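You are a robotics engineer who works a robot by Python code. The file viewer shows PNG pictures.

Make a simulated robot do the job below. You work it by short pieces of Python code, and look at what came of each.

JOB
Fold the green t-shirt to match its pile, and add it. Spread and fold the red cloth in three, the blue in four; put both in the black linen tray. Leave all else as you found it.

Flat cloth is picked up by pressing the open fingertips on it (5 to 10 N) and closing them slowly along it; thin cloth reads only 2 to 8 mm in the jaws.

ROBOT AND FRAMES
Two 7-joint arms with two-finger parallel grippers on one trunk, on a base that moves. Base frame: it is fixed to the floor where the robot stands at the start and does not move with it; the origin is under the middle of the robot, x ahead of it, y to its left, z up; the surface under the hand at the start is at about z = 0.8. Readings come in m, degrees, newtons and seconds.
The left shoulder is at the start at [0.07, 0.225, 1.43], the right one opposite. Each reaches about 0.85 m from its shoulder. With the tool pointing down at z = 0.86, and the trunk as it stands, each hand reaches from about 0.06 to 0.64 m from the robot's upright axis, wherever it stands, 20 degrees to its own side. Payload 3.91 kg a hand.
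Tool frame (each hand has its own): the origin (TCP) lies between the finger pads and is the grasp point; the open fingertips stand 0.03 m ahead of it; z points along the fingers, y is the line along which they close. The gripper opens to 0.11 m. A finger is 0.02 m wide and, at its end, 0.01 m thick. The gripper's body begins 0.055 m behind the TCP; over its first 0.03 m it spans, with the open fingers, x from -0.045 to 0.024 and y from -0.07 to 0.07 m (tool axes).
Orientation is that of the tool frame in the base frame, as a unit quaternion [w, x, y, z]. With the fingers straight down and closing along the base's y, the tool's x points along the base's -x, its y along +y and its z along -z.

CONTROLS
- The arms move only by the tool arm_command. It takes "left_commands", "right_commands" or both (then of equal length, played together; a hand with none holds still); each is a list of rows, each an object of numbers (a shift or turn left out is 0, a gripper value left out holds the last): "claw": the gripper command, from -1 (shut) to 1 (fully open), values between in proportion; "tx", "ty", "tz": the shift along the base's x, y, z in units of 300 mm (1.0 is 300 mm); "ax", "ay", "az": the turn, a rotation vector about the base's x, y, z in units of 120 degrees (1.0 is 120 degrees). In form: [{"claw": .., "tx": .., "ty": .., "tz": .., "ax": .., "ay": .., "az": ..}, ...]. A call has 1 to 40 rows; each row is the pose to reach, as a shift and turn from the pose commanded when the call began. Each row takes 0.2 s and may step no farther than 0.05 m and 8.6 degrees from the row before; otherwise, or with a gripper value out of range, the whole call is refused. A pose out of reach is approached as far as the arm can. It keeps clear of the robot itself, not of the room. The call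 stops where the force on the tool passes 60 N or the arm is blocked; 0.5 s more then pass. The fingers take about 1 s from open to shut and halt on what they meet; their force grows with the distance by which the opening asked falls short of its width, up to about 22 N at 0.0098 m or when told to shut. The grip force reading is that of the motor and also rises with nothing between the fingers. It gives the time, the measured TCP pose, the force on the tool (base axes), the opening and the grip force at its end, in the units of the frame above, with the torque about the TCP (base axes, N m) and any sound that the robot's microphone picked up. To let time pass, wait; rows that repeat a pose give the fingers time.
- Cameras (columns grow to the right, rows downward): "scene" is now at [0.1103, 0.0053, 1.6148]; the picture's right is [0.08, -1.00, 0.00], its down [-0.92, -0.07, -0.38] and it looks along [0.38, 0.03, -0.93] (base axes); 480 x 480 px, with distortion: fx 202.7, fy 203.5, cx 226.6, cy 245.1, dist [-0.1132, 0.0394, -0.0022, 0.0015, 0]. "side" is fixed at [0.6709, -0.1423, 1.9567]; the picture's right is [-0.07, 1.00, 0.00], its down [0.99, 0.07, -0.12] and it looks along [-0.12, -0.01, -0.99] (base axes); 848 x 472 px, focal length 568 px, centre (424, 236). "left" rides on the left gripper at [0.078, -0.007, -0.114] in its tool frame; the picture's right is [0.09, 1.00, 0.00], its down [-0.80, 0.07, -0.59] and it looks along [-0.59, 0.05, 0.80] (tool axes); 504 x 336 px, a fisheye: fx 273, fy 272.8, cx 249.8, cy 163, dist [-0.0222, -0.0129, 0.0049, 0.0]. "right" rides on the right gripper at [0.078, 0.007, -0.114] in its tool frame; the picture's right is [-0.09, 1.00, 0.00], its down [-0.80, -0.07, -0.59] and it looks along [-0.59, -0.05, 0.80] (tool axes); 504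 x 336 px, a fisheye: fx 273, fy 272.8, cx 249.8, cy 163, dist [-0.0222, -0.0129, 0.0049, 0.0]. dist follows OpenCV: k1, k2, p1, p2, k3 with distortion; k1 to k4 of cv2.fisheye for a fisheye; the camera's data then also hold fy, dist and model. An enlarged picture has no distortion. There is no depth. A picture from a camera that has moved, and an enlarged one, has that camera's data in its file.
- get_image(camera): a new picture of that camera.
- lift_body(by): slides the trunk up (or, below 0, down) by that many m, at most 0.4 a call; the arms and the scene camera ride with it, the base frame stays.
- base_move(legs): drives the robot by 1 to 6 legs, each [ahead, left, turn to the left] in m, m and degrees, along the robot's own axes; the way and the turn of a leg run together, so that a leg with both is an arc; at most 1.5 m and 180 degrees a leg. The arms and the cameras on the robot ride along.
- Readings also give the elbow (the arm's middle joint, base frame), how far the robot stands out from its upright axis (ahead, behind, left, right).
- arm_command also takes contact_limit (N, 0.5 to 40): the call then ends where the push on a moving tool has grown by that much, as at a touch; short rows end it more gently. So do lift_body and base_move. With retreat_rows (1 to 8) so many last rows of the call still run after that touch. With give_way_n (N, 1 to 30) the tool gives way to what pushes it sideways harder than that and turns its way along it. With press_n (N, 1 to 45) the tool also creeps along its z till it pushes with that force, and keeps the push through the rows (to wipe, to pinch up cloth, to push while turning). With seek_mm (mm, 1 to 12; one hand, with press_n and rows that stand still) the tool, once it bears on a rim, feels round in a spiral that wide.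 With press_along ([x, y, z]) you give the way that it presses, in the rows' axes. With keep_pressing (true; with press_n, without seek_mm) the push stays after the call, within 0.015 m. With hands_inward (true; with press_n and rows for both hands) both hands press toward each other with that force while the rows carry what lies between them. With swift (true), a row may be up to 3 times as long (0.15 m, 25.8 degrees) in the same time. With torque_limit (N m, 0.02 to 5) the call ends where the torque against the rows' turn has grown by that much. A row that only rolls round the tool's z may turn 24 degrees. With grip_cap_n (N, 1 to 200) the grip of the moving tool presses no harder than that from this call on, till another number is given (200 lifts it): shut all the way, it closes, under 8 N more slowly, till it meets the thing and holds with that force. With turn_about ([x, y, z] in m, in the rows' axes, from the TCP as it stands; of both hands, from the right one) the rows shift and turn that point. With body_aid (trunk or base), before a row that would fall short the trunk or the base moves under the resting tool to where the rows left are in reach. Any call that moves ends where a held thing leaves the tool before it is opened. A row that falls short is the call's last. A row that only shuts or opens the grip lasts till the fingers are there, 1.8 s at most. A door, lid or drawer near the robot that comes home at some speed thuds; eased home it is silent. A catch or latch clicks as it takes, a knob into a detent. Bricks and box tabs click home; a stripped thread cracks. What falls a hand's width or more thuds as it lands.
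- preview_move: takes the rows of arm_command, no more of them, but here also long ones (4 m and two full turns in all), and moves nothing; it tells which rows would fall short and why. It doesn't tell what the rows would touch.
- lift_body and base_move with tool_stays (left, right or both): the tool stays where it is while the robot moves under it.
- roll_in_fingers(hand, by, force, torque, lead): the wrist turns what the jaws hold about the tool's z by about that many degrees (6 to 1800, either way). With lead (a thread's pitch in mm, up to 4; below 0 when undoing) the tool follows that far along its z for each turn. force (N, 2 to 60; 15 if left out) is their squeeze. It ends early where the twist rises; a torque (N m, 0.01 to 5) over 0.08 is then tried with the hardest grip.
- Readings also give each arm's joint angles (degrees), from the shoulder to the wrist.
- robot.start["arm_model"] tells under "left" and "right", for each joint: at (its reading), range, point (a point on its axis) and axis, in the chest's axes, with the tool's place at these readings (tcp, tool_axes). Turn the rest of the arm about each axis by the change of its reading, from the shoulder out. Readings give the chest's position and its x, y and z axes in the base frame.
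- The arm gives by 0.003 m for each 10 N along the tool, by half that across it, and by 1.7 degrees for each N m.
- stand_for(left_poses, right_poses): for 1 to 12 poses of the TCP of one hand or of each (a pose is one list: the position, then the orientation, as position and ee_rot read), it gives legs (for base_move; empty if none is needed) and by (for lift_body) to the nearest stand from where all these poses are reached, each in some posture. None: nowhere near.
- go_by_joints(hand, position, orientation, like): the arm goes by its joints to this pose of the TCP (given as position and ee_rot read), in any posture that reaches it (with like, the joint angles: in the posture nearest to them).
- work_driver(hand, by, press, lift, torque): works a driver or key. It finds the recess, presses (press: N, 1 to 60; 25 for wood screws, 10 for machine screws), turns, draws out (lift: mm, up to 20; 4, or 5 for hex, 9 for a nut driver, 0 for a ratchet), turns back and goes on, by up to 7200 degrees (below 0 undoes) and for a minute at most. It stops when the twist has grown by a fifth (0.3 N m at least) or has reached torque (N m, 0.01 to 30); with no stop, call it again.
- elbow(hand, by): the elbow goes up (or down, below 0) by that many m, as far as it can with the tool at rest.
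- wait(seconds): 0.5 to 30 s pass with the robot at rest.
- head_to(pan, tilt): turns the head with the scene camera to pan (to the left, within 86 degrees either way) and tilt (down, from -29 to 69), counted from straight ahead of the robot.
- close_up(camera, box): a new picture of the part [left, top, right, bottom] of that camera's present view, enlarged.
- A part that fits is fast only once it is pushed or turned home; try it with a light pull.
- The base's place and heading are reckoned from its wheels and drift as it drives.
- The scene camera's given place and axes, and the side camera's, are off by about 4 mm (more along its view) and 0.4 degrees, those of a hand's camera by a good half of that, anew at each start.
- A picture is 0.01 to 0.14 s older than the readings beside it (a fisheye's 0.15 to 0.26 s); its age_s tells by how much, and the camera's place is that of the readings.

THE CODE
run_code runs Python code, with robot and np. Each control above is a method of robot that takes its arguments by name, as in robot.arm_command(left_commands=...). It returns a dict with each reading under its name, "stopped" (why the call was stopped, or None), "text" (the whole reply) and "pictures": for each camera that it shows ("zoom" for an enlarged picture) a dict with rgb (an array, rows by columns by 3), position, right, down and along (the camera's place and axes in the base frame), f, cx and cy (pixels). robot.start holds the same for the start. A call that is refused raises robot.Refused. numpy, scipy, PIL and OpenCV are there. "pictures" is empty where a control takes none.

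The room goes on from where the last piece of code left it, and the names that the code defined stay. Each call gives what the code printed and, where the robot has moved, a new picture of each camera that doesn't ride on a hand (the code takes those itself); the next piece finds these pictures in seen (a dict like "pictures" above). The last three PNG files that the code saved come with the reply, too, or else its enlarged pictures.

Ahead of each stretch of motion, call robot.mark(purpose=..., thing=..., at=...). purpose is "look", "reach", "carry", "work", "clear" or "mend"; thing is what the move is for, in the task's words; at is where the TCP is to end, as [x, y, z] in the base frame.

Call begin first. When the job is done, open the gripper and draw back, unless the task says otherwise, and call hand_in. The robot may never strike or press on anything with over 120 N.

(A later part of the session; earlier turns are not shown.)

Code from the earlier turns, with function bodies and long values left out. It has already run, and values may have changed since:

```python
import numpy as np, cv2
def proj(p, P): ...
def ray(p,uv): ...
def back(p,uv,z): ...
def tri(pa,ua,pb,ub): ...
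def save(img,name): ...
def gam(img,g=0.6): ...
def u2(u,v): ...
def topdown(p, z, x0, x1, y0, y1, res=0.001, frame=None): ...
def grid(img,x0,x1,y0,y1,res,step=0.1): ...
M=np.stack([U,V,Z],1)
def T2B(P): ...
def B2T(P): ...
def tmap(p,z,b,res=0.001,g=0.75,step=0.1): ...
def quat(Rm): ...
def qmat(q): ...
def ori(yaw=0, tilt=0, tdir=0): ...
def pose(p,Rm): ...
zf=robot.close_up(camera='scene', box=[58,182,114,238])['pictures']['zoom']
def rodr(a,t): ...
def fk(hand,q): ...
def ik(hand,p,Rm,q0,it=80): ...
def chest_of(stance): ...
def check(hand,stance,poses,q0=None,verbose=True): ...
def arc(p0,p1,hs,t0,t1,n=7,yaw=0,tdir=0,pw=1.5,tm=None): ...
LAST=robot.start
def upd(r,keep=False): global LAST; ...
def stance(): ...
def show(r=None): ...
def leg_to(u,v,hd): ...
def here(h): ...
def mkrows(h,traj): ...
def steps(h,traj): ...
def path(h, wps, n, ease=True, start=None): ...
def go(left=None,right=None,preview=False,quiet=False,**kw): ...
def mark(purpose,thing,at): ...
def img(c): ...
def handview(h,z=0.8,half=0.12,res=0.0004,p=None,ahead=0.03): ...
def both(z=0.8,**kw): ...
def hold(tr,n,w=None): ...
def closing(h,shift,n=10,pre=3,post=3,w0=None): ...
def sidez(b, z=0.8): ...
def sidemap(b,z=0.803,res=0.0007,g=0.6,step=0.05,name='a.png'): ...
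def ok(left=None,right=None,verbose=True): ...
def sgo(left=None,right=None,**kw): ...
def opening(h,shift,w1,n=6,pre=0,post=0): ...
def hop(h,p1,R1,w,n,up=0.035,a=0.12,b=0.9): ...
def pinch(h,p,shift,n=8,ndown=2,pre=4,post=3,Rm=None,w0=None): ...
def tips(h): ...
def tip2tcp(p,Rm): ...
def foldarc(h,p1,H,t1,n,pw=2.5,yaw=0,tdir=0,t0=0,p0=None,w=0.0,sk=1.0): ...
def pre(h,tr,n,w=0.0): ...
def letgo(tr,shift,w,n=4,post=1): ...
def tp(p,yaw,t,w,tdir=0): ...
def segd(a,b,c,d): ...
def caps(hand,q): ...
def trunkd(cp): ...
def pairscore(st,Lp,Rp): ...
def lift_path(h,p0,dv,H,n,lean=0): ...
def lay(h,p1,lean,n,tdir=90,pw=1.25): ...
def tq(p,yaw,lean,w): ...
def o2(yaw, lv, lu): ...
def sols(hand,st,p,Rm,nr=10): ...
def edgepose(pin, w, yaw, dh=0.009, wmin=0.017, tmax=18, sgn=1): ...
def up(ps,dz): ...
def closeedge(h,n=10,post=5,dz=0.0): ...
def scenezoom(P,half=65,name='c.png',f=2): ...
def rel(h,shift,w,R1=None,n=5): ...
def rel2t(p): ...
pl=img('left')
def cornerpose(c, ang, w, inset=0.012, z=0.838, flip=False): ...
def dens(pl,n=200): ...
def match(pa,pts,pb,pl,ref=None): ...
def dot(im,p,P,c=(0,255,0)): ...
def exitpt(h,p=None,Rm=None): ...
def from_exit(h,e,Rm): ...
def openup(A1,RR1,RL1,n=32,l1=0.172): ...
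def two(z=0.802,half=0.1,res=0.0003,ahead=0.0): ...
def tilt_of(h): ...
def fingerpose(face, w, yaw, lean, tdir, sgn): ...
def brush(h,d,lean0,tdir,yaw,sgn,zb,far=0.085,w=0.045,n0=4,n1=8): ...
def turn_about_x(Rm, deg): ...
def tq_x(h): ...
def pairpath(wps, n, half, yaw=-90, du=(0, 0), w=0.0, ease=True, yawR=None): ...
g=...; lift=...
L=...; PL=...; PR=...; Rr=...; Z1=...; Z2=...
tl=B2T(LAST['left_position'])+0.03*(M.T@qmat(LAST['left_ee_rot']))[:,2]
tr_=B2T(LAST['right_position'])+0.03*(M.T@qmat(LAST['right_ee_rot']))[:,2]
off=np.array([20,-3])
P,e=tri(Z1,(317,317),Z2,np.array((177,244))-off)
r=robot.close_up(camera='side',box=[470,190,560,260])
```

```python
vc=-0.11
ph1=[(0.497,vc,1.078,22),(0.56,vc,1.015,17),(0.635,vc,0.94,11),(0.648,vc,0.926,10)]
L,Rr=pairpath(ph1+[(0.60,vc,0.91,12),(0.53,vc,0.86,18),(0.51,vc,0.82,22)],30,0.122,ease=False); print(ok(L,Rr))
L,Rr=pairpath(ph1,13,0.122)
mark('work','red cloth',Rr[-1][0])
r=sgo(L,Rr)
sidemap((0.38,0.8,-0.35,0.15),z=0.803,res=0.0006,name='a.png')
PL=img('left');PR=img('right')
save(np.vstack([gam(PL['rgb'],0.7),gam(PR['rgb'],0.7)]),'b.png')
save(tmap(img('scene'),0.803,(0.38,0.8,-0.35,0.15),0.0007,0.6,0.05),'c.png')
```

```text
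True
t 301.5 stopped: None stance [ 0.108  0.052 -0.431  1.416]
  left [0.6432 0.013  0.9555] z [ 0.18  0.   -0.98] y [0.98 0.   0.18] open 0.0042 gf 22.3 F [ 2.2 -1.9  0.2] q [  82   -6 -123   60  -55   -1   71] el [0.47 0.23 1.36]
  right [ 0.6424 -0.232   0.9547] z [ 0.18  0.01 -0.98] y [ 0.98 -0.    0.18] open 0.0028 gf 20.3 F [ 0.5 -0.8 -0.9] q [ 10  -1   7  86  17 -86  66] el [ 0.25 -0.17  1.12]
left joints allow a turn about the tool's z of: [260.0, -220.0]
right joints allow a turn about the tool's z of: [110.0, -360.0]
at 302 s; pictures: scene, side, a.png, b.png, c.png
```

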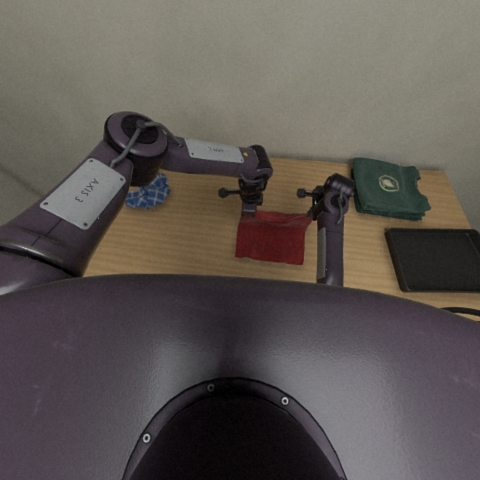

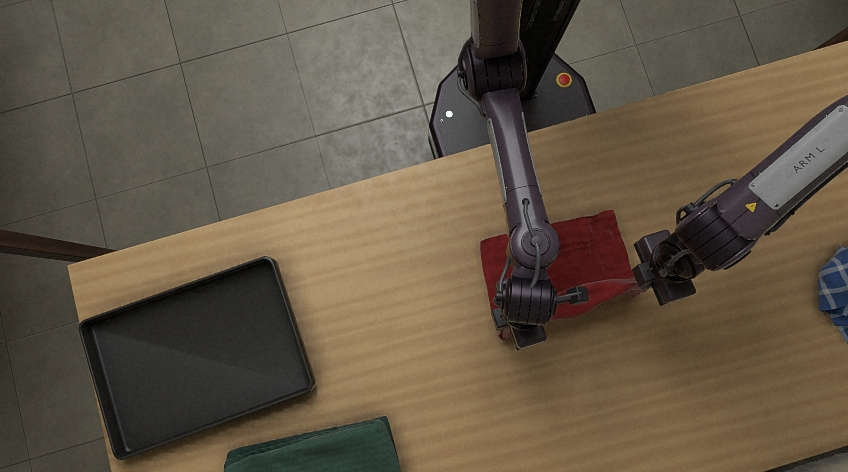

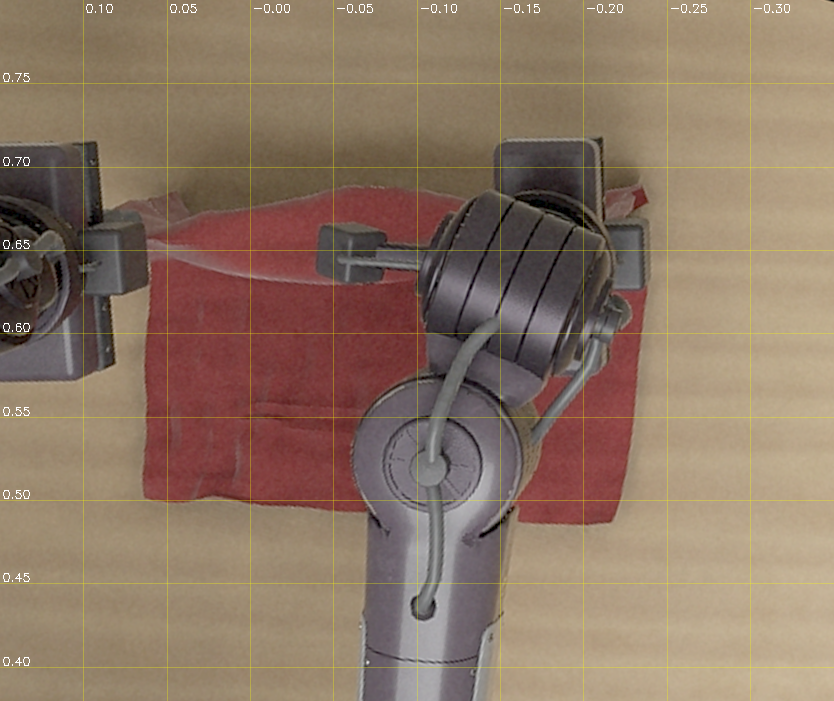

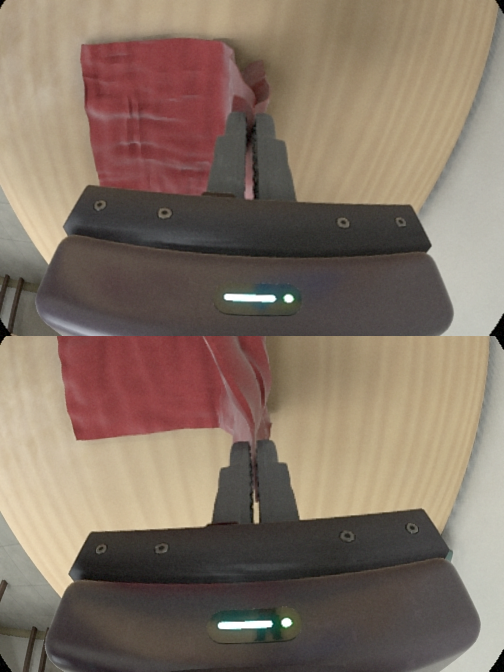

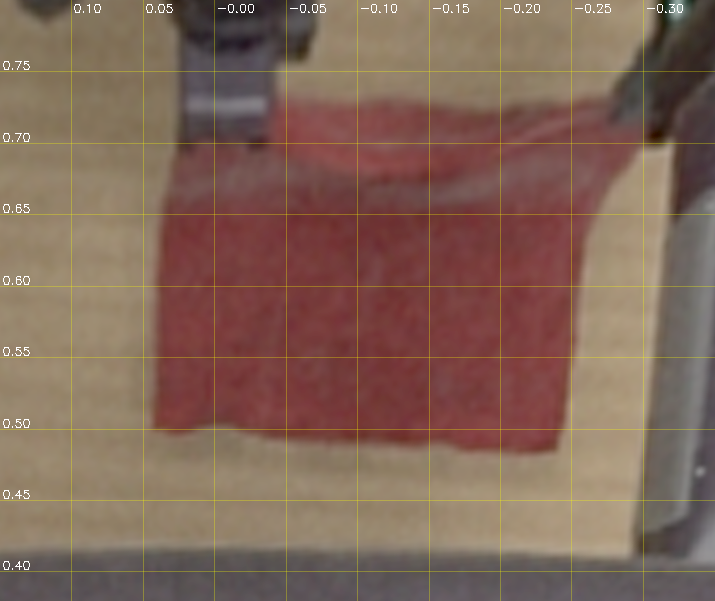

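```python
def tipspath(h,wps,n,yaw=-90,w=0.0,ease=True,start=None):
    W=[]
    for (u,v,z,ln) in wps:
        Rm=ori(yaw,ln,0); W.append((tip2tcp(np.array([u,v,z]),Rm),Rm,w))
    return path(h,W,n,ease,start)
L=tipspath('left',[(0.615,0.014,0.912,12),(0.578,0.016,0.882,15),(0.552,0.018,0.845,18),(0.547,0.018,0.822,18)],13)
Rr=tipspath('right',[(0.603,-0.229,0.914,13),(0.56,-0.225,0.884,20),(0.529,-0.221,0.847,28),(0.520,-0.219,0.822,33)],13)
mark('work','red cloth',Rr[-1][0])
r=sgo(L,Rr)
sidemap((0.38,0.8,-0.35,0.15),z=0.806,res=0.0006,name='a.png')
PL=img('left');PR=img('right')
save(cv2.resize(np.vstack([gam(PL['rgb'],0.7)[:230,100:450],gam(PR['rgb'],0.7)[:230,100:450]]),None,fx=2,fy=2),'b.png')
save(tmap(img('scene'),0.806,(0.38,0.8,-0.35,0.15),0.0007,0.6,0.05),'c.png')
```

```text
t 306.3 stopped: None stance [ 0.108  0.052 -0.431  1.415]
  left [0.5376 0.0184 0.85  ] z [ 0.31 -0.   -0.95] y [0.95 0.   0.31] open 0.0042 gf 21.7 F [ 1.5 -0.1  1.8] q [  66   -2 -125   70  -46  -29   74] el [0.45 0.25 1.28]
  right [ 0.5044 -0.2186  0.8468] z [ 0.54  0.   -0.84] y [ 0.84 -0.    0.54] open 0.0028 gf 20.0 F [-0.7 -2.8 -1.2] q [-24  -9  16  98 -12 -40  82] el [ 0.07 -0.13  1.14]
left joints allow a turn about the tool's z of: [260.0, -250.0]
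right joints allow a turn about the tool's z of: [0.0, -360.0]
at 306 s; pictures: scene, side, a.png, b.png, c.png
```

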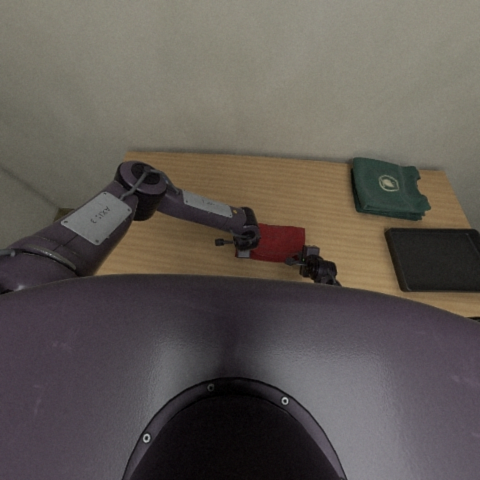

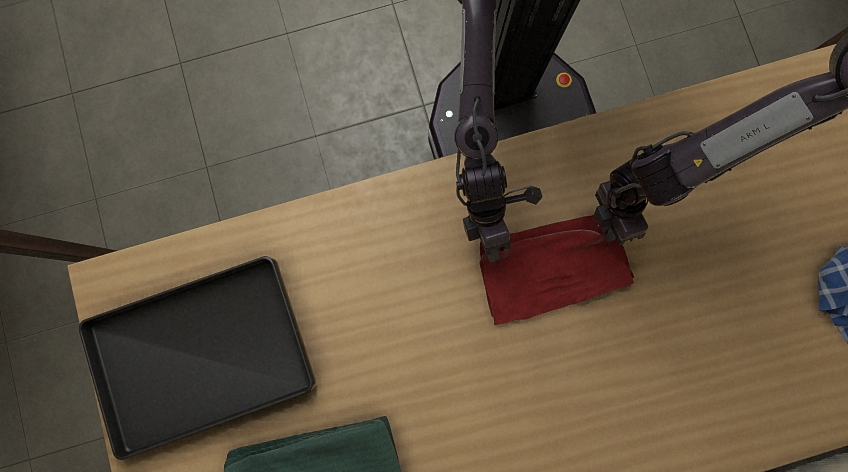

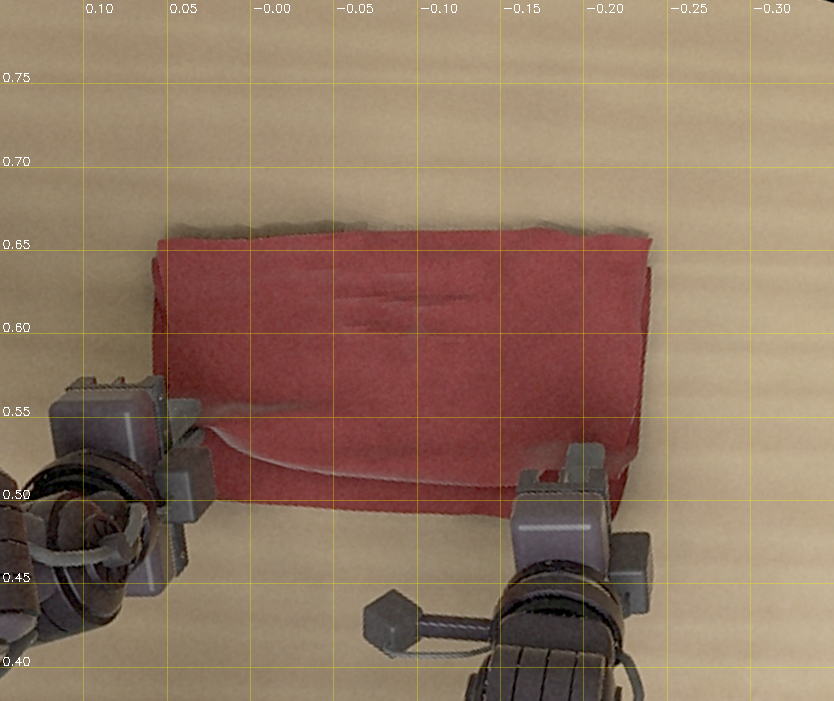

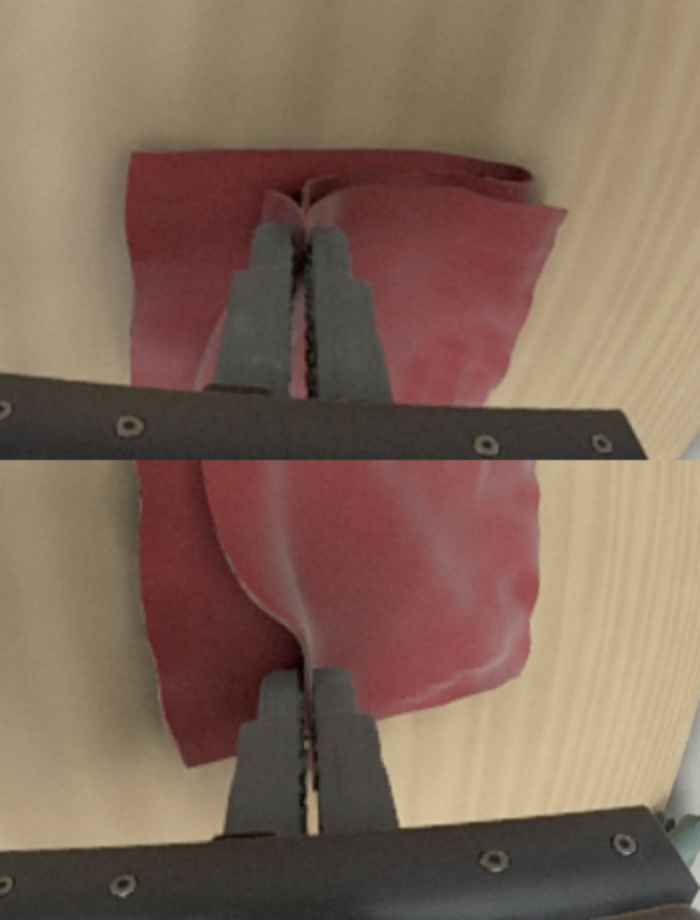

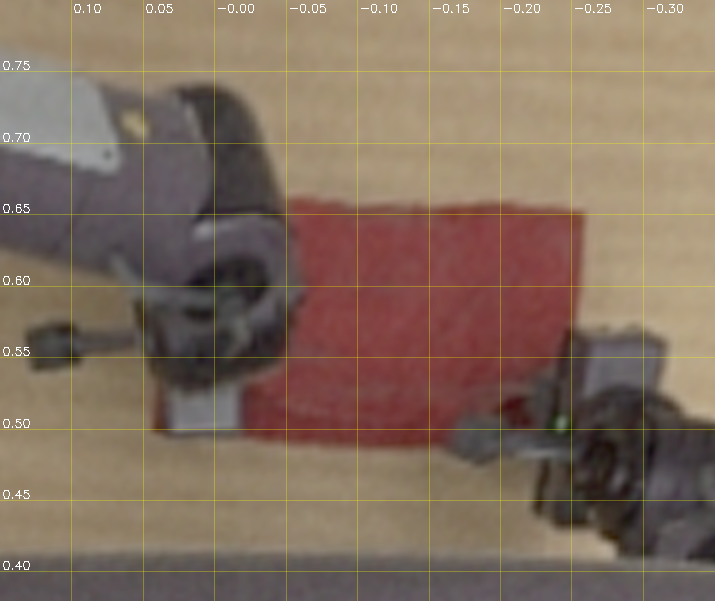

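```python
L=tipspath('left',[(0.540,0.018,0.814,14)],3,ease=False)
Rr=tipspath('right',[(0.513,-0.219,0.816,33)],3,ease=False)
# left: far pad stays, the near one moves off
for i in range(1,5):
    f=i/4; L.append(fingerpose((0.542,0.018,0.814+0.004*f),0.006+0.036*f,-90,14*(1-f)+2*f,0,-1))
L+=[L[-1]]
L+=path('left',[(L[-1][0]+np.array([-0.004,0.004,0.03]),None,None),(L[-1][0]+np.array([-0.006,0.03,0.075]),ori(-90,8,0),0.045)],7,start=L[-1])
for i in range(1,5):
    f=i/4; Rr.append(fingerpose((0.512,-0.219,0.815),0.005+0.018*f,-90,33,0,1))
Rr+=[Rr[-1]]
Rr+=path('right',[(Rr[-1][0]+np.array([-0.04,0,0.002]),None,None),(Rr[-1][0]+np.array([-0.06,-0.012,0.04]),ori(-85,26,0),0.04)],7,start=Rr[-1])
mark('clear','red cloth',Rr[-1][0])
r=sgo(L,Rr)
sidemap((0.38,0.8,-0.35,0.15),z=0.806,res=0.0006,name='a.png')
PL=img('left');PR=img('right')
save(cv2.resize(np.vstack([gam(PL['rgb'],0.7)[:230,100:450],gam(PR['rgb'],0.7)[:230,100:450]]),None,fx=2,fy=2),'b.png')
```

```text
t 309.8 stopped: None stance [ 0.108  0.052 -0.431  1.416]
  left [0.5134 0.0493 0.9218] z [ 0.15 -0.   -0.99] y [0.99 0.   0.15] open 0.0448 gf 0.1 F [ 1.9 -0.3 -0.2] q [  75    8 -118   87  -58  -22   79] el [0.47 0.3  1.33]
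  right [ 0.4452 -0.2308  0.8865] z [ 0.44  0.   -0.9 ] y [0.89 0.09 0.44] open 0.0403 gf 0.0 F [ 0.4 -2.6 -0.1] q [-34  -5  16 112 -18 -50  87] el [ 0.03 -0.15  1.16]
left joints allow a turn about the tool's z of: [270.0, -280.0]
right joints allow a turn about the tool's z of: [10.0, -340.0]
at 310 s; pictures: scene, side, a.png, b.png
```

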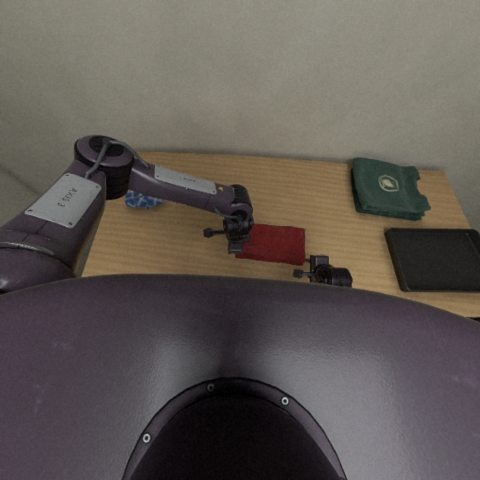

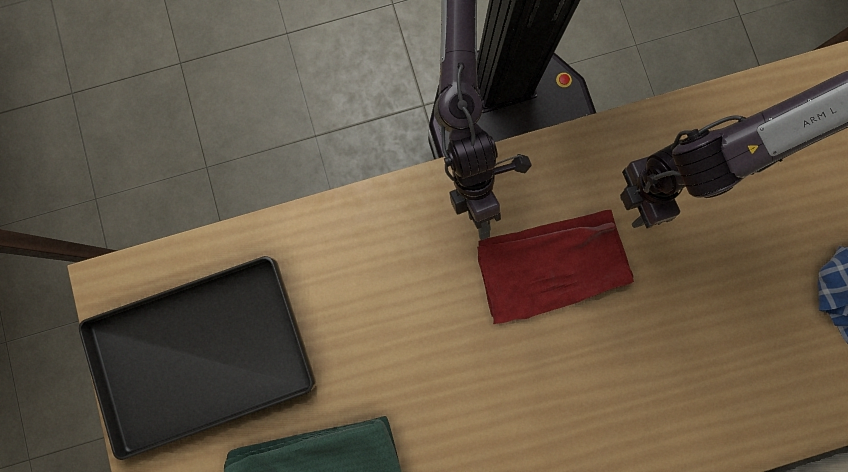

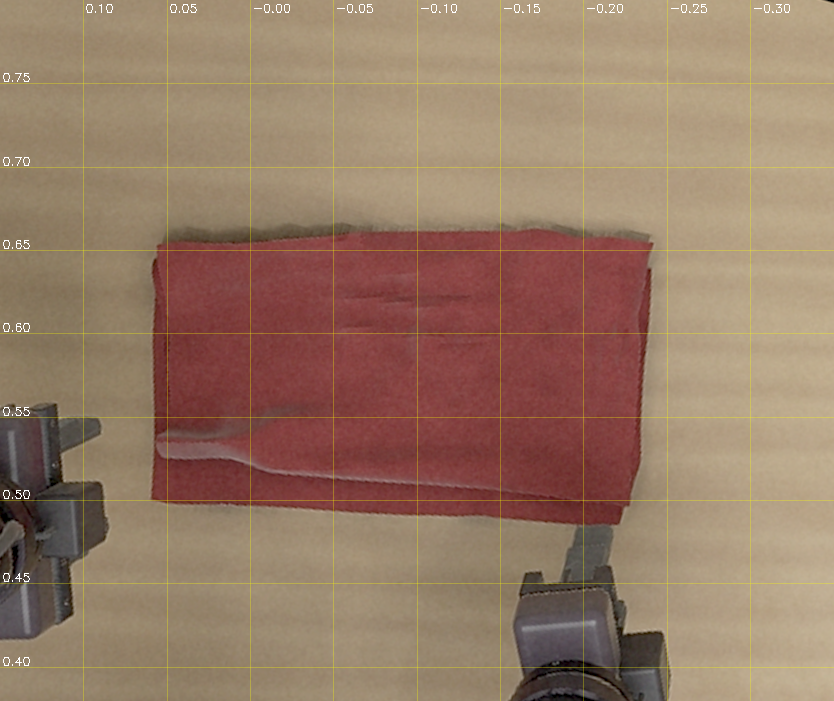

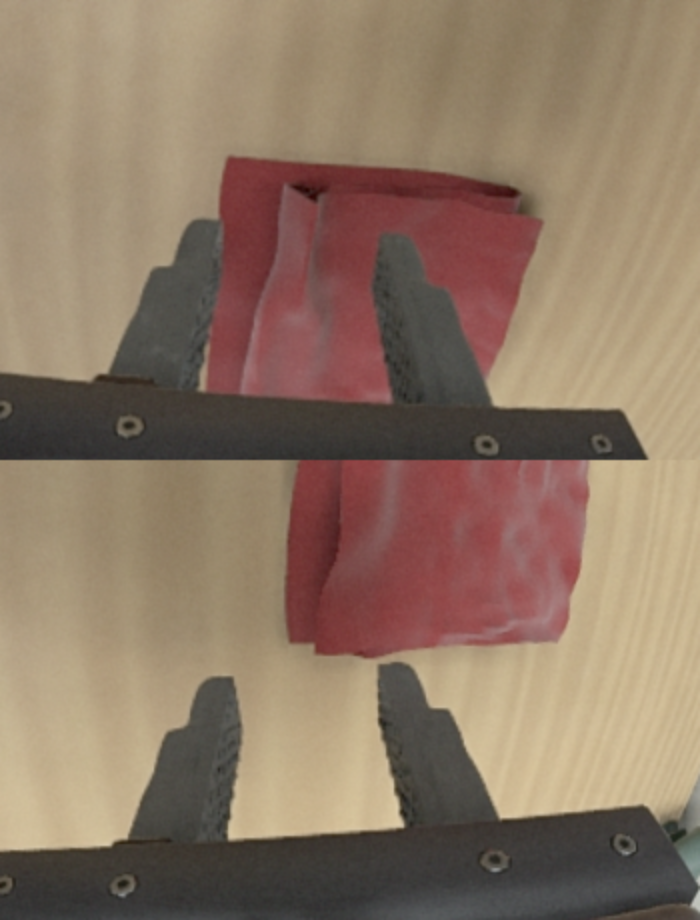

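```python
leg=leg_to(0.21,0.29,0); print(leg)
mark('reach','blue cloth',(0.72,0.45,0.87))
r=robot.base_move(legs=[leg]); upd(r); show(r)
PS=img('scene'); q=proj(PS,T2B((0.81,0.5,0.81))); print(q)
r=robot.close_up(camera='scene',box=[int(q[0]-45),int(q[1]-45),int(q[0]+45),int(q[1]+45)]); Z1=r['pictures']['zoom']; save(gam(Z1['rgb'],0.6),'a.png')
save(tmap(Z1,0.81,(0.62,1.0,0.3,0.7),0.0005,0.6,0.02),'b.png')
sidemap((0.62,1.0,0.3,0.7),z=0.81,res=0.0005,step=0.02,name='c.png')
```

```text
[0.10149823119850308, 0.23887164245416387, 0.4314409112418076]
t 312.2 stopped: None stance [0.213 0.292 0.269 1.416]
  left [0.6157 0.2948 0.9217] z [ 0.15 -0.   -0.99] y [0.99 0.01 0.15] open 0.0448 gf 0.0 F [ 0.7 -0.7 -0.4] q [  75    8 -118   87  -58  -22   79] el [0.57 0.54 1.33]
  right [0.5501 0.0148 0.8866] z [ 0.44  0.01 -0.9 ] y [0.89 0.09 0.44] open 0.0403 gf 0.1 F [-0.3 -1.1  0.3] q [-34  -5  16 112 -18 -50  87] el [0.13 0.09 1.16]
[191.5509 208.7784]
at 312 s; pictures: scene, side, a.png, b.png, c.png
```

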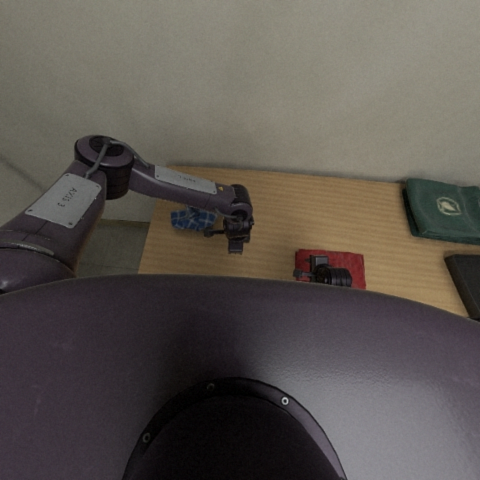

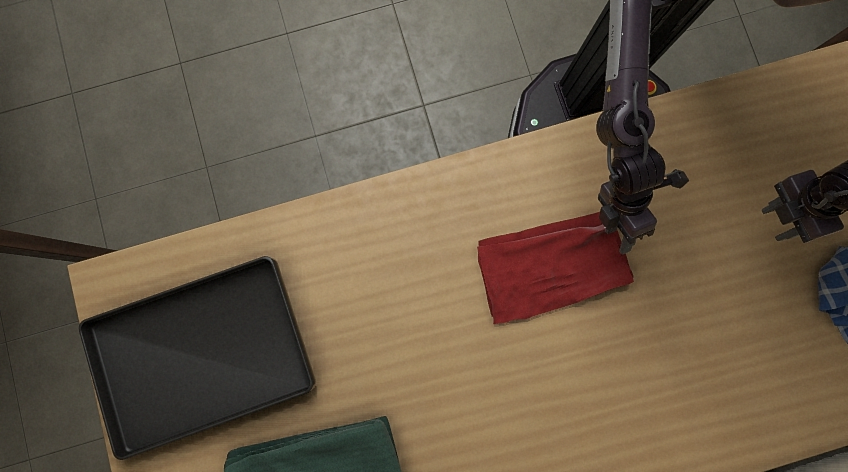

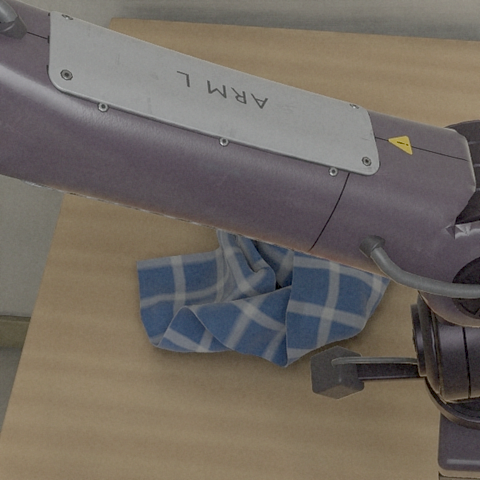

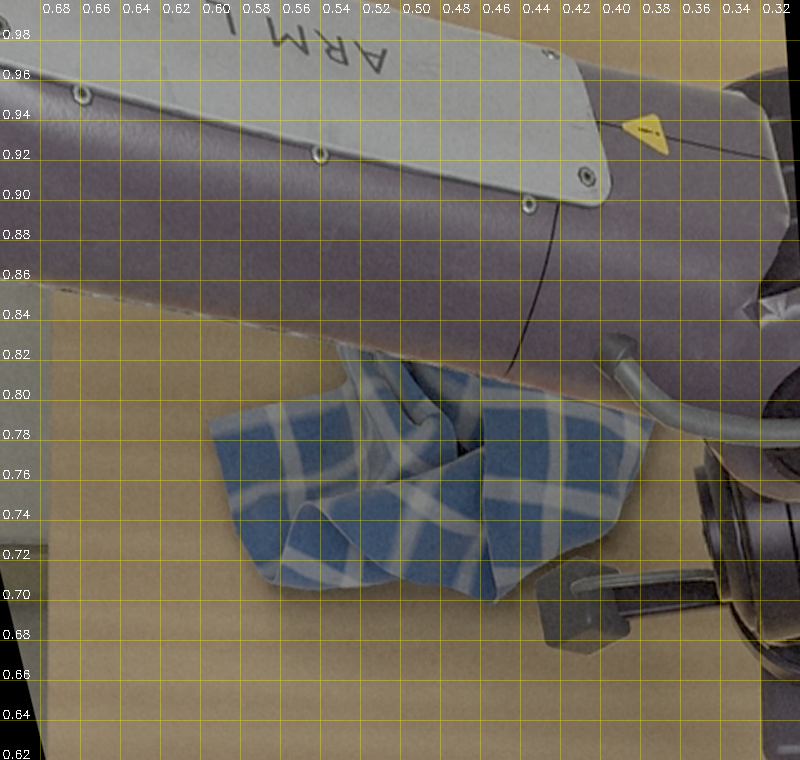

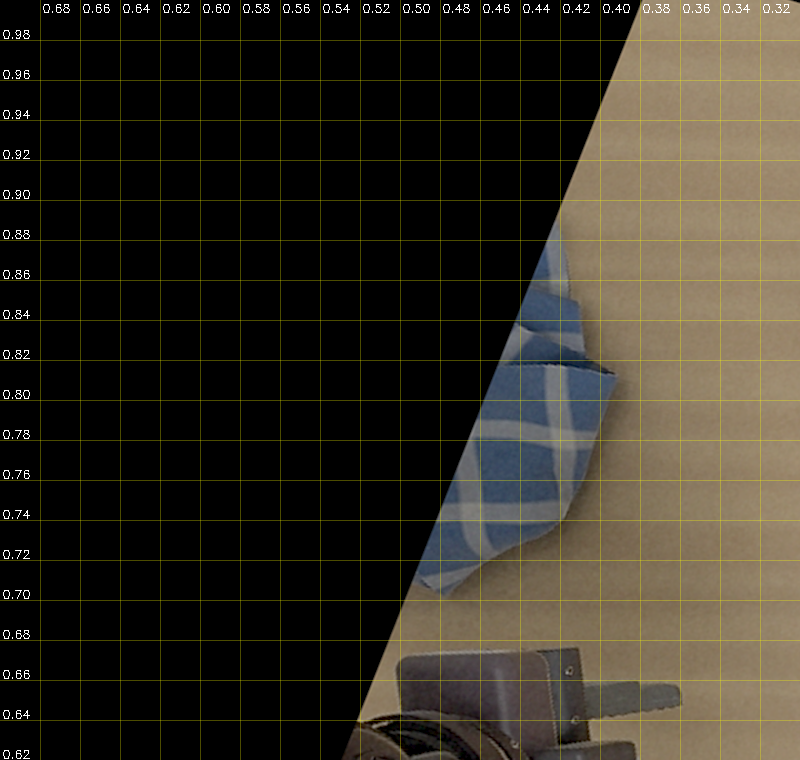

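```python
c=T2B((0.81,0.5,0.81)); cand=[]
for k,v in list(globals().items()):
    if isinstance(v,dict) and 'rgb' in v and 'position' in v:
        q=proj(v,c); h,w=v['rgb'].shape[:2]
        if (c-v['position'])@v['along']>0 and 0<q[0]<w and 0<q[1]<h:
            cand.append((v['f']/np.linalg.norm(c-v['position']),k,B2T(v['position']).round(2),q.round(0)))
for x in sorted(cand,key=lambda x:-x[0]): print(x)
r=robot.close_up(camera='scene',box=[162,195,226,240]); save(gam(r['pictures']['zoom']['rgb'],0.55),'a.png')
```

```text
(np.float64(1496.3280702053244), 'ZL', array([ 0.46, -0.03,  0.94]), array([490., 176.]))
(np.float64(1250.6087670772254), 'zf', array([ 0.11, -0.03,  1.61]), array([229., 217.]))
(np.float64(1102.0331944251163), 'Z1', array([0.32, 0.3 , 1.6 ]), array([249., 249.]))
(np.float64(577.1911732435904), 'Zcl', array([ 0.11, -0.03,  1.61]), array([225., 156.]))
(np.float64(556.932885356187), 'pr', array([0.36, 0.39, 0.98]), array([196., 317.]))
(np.float64(493.79765057964613), 'pl', array([0.46, 0.63, 1.22]), array([264., 194.]))
(np.float64(391.3351130635261), 'Li', array([0.43, 0.01, 1.13]), array([442., 228.]))
(np.float64(213.51761471035275), 'PS', array([0.32, 0.3 , 1.6 ]), array([192., 209.]))
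(np.float64(169.60952568349632), 'sc', array([ 0.11, -0.03,  1.61]), array([ 84., 207.]))
at 312 s; pictures: a.png
```

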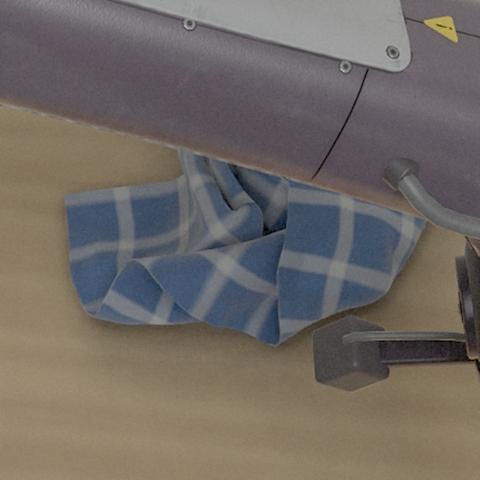

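```python
save(cv2.resize(gam(zf['rgb'],0.6),None,fx=1.8,fy=1.8,interpolation=cv2.INTER_CUBIC),'a.png'); save(cv2.resize(gam(pl['rgb'],0.6),None,fx=1.6,fy=1.6),'b.png')
```

```text
at 312 s; pictures: a.png, b.png
```

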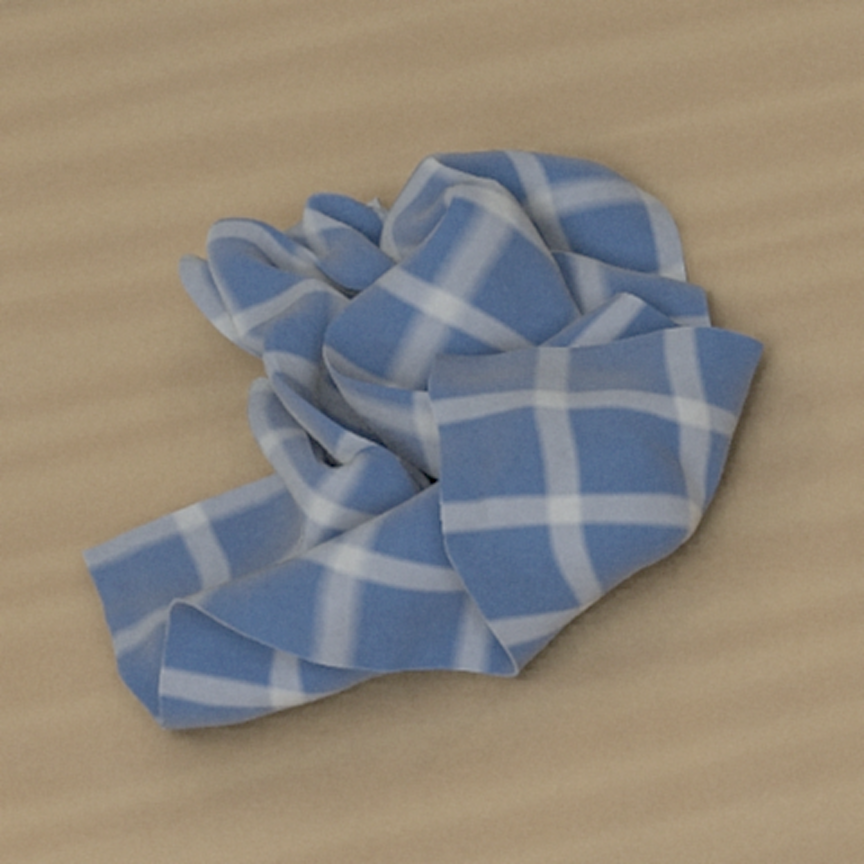

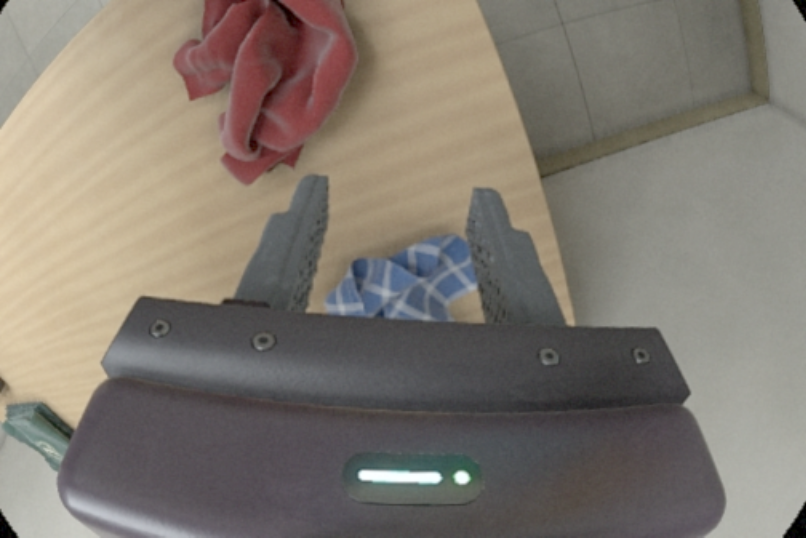

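```python
d=np.array([0.24,-0.97,0]); e=np.array([-0.97,-0.24,0])
Pc=np.array([0.79,0.596,0]); W=0.046
c=Pc+d*(0.008+W/2)+e*0.016; c[2]=0.875; print(c)
tr=path('left',[((0.70,0.45,0.93),ori(-135,4,0),W),(c+np.array([0,0,0.02]),ori(-164),W),(c,ori(-166),W)],16)
mark('reach','blue cloth corner',c)
r=sgo(left=tr)
a,pa=handview('left',0.802,0.09,0.00025,ahead=-0.01); save(a,'a.png'); save(cv2.resize(gam(pa['rgb'],0.7),None,fx=1.5,fy=1.5),'b.png')
```

```text
[0.7819 0.5621 0.875 ]
t 315.9 stopped: None stance [0.213 0.292 0.269 1.416]
  left [0.7822 0.5617 0.8747] z [-0. -0. -1.] y [ 0.24 -0.97  0.  ] open 0.0448 gf 0.0 F [1.4 0.1 0.9] q [  72   19 -124   41  -49   16  -43] el [0.55 0.6  1.31]
  right [0.5491 0.0143 0.8867] z [ 0.44  0.01 -0.9 ] y [0.89 0.09 0.44] open 0.0403 gf 0.0 F [-0.4 -0.2 -1.5] q [-35  -5  16 112 -18 -50  87] el [0.13 0.09 1.16]
left joints allow a turn about the tool's z of: [140.0, -360.0]
at 316 s; pictures: scene, side, a.png, b.png
```

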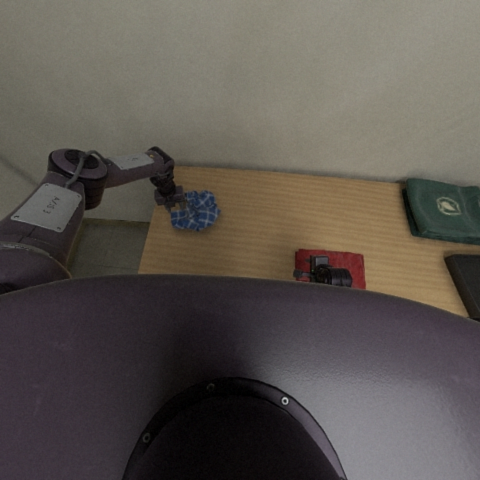

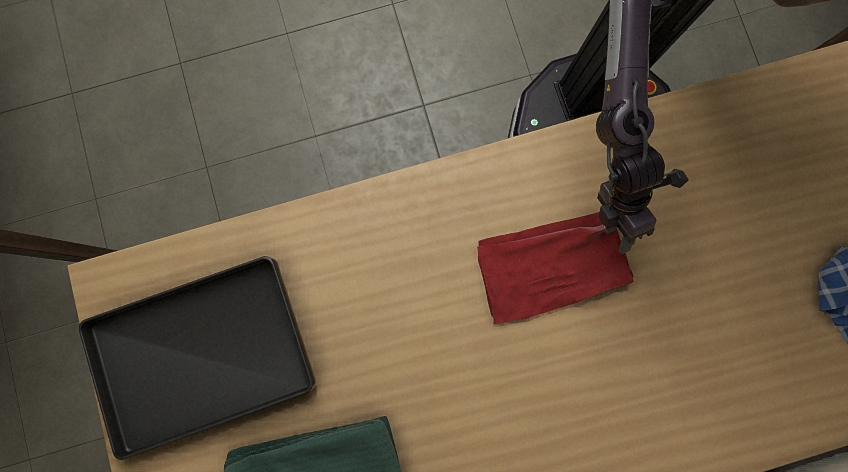

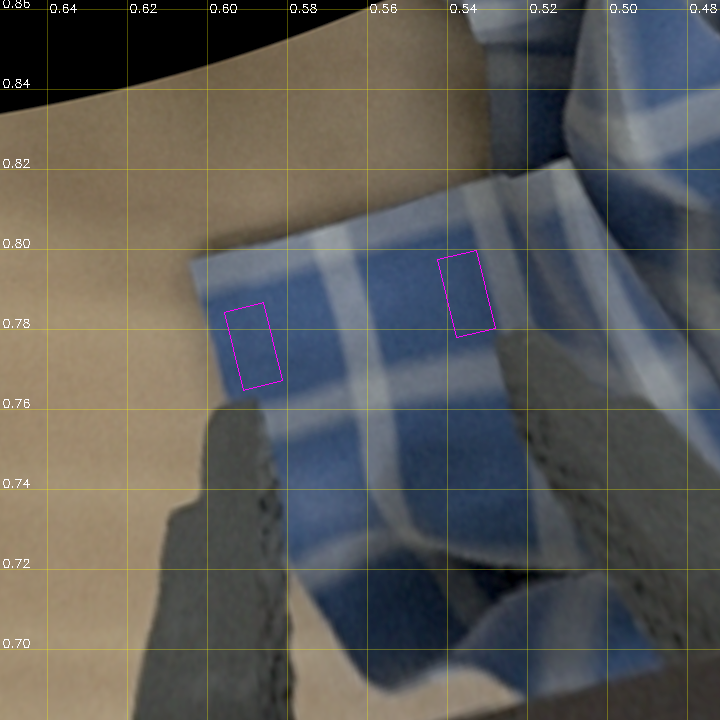

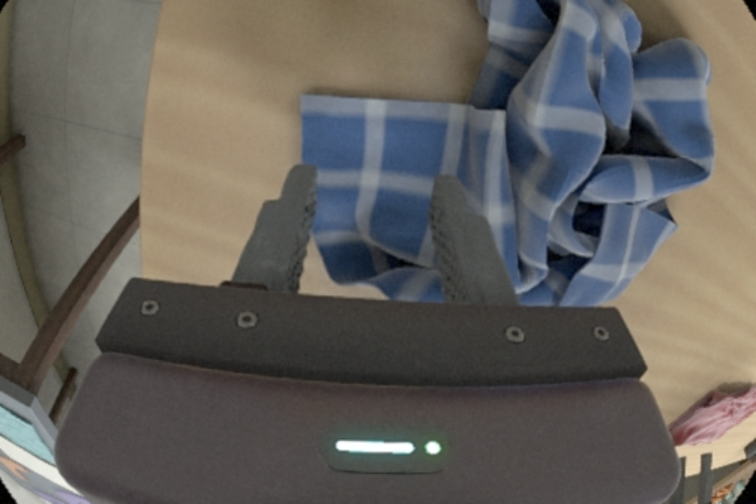

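```python
W=0.048
c=np.array([0.7835,0.5655,0.837]); Rm=ori(-166)
p0=here('left')[0]
tr=[(p0+(c-p0)*f,Rm,W) for f in (0.55,0.88,1)]+[(c,Rm,W)]*4
t0=tq_x('left')
mark('reach','blue cloth corner',c)
r=sgo(left=tr,press_n=10,quiet=True)
d_=tq_x('left')-t0; print('tilt',tilt_of('left'),'dtorque',d_,'z',B2T(LAST['left_position']),LAST['left_ft_force'])
a,pa=handview('left',0.802,0.07,0.00025,ahead=0); save(a,'a.png')
```

```text
tilt (np.float64(0.21927413790648914), np.float64(-0.06697479765045142)) dtorque -0.028289556135732558 z [0.7852 0.5646 0.8324] [1.1, 1.0, 4.2]
at 318 s; pictures: scene, side, a.png
```

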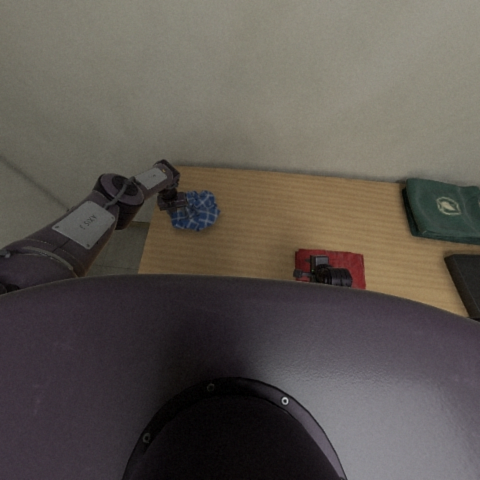

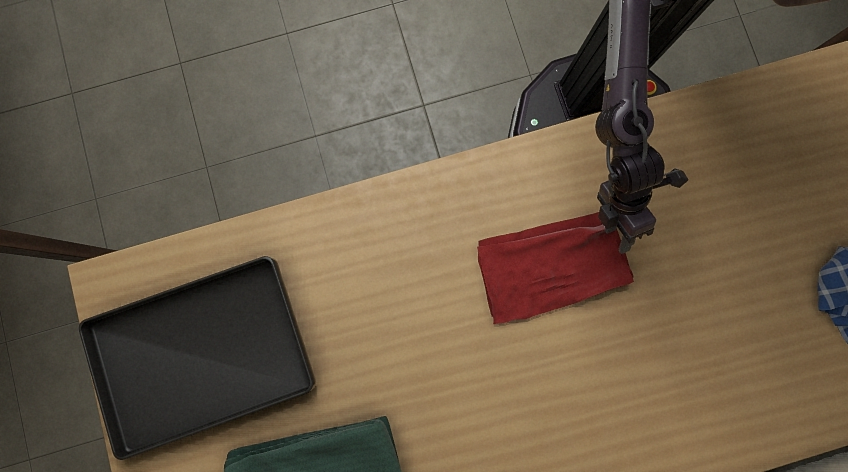

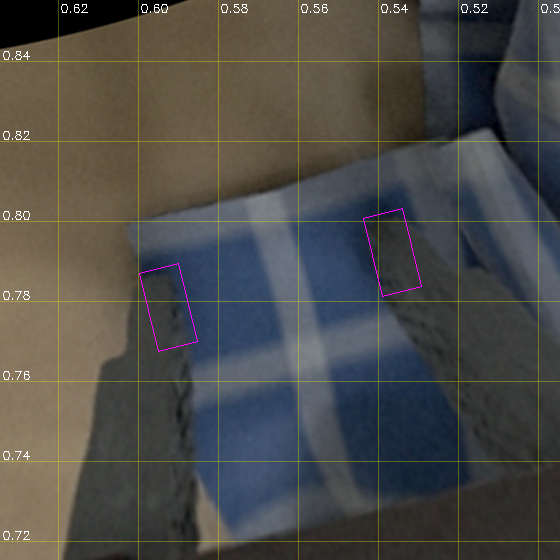

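```python
p0,Rm=here('left'); R1=turn_about_x(Rm,-0.2)
r=sgo(left=[(p0+np.array([0,0,-0.0012]),R1,W)]*4,press_n=10,quiet=True)
d_=tq_x('left')-t0; print('tilt',tilt_of('left'),'dtorque',d_,'z',B2T(LAST['left_position']),LAST['left_ft_force'])
if abs(d_)<0.13 and LAST['left_ft_force'][2]>7:
    p0,Rm=here('left'); R1=turn_about_x(Rm,1.2*d_); sh=(M.T@Rm)[:,1]*0.008; sh[2]=0
    tr=[(p0,R1,W)]+[(p0+sh*i/9,R1,W*(1-i/9)) for i in range(1,10)]; tr+=[tr[-1]]*3
    r=sgo(left=tr,press_n=10)
pa=img('left'); save(cv2.resize(gam(pa['rgb'],0.7),None,fx=1.5,fy=1.5),'b.png')
```

```text
tilt (np.float64(0.4381660741669895), np.float64(-0.13369212398831326)) dtorque 0.19938335765777504 z [0.7855 0.5649 0.832 ] [-0.4, -0.6, 10.1]
at 319 s; pictures: scene, side, b.png
```

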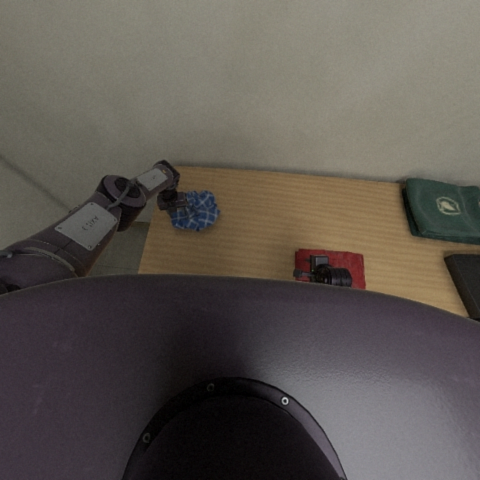

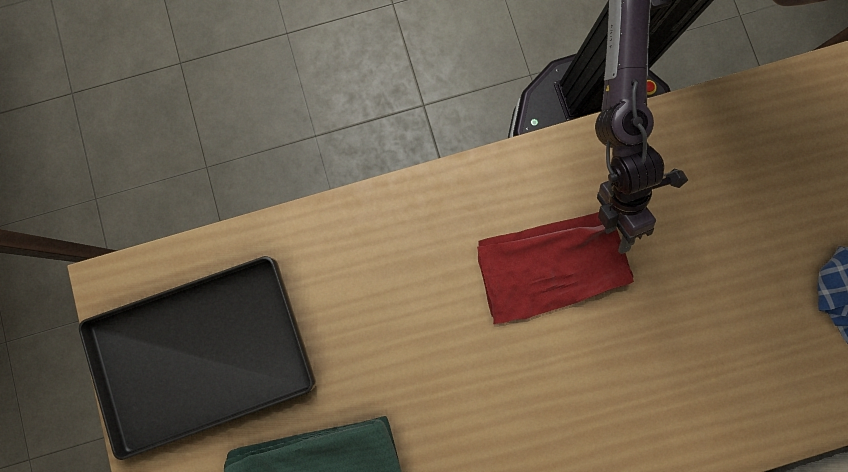

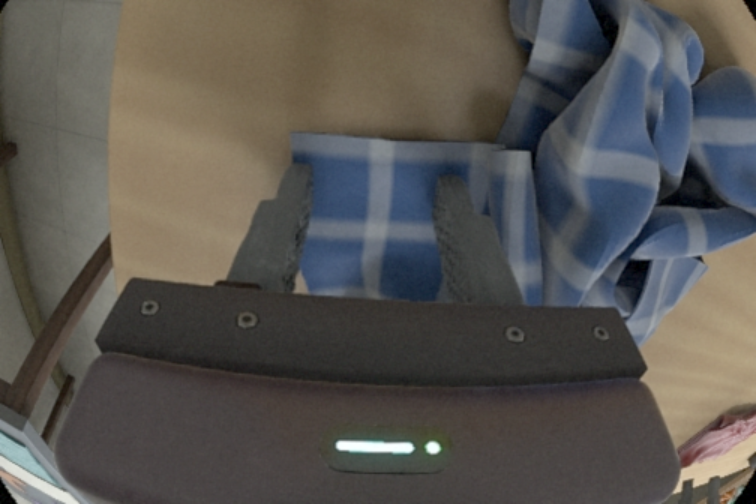

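```python
for it in range(3):
    p0,Rm=here('left'); R1=turn_about_x(Rm,float(np.clip(2.0*d_,-0.5,0.5)))
    r=sgo(left=[(p0,R1,W)]*2,press_n=10,quiet=True)
    d_=tq_x('left')-t0; print('tilt',tilt_of('left'),'dtorque',d_,'z',B2T(LAST['left_position']),LAST['left_ft_force'])
    if abs(d_)<0.11: break
if abs(d_)<0.11:
    p0,Rm=here('left'); sh=(M.T@Rm)[:,1]*0.02; sh[2]=0
    tr=[(p0,Rm,W)]+[(p0+sh*i/9,Rm,W*(1-i/9)) for i in range(1,10)]; tr+=[tr[-1]]*3
    r=sgo(left=tr,press_n=10)
pa=img('left'); save(cv2.resize(gam(pa['rgb'],0.7),None,fx=1.5,fy=1.5),'b.png')
```

```text
tilt (np.float64(0.4381660741669895), np.float64(-0.13369212398831326)) dtorque 0.19922826821358453 z [0.7855 0.5649 0.832 ] [-0.2, -0.6, 10.1]
tilt (np.float64(0.6576269623178774), np.float64(-0.1999640885528899)) dtorque 0.17775255949308766 z [0.7856 0.5649 0.8319] [-1.1, 0.1, 10.3]
tilt (np.float64(0.8005801815906516), np.float64(-0.12549856473080007)) dtorque 0.06345669329961386 z [0.7857 0.5647 0.8319] [-0.3, 0.9, 7.6]
   left off the last row by 0.001
t 323.3 stopped: None stance [0.213 0.292 0.269 1.416]
  left [0.7902 0.5462 0.8321] z [ 0.01 -0.02 -1.  ] y [ 0.24 -0.97  0.02] open 0.0073 gf 16.3 F [0.7 2.3 9.6] q [  60    5 -134   13  -43   30  -42] el [0.53 0.53 1.26]
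  right [0.5486 0.0136 0.8869] z [ 0.44  0.01 -0.9 ] y [0.89 0.09 0.44] open 0.0403 gf 0.0 F [ 0.7 -1.  -0.1] q [-34  -5  16 112 -18 -50  87] el [0.13 0.09 1.16]
left joints allow a turn about the tool's z of: [140.0, -210.0]
at 323 s; pictures: scene, side, b.png
```

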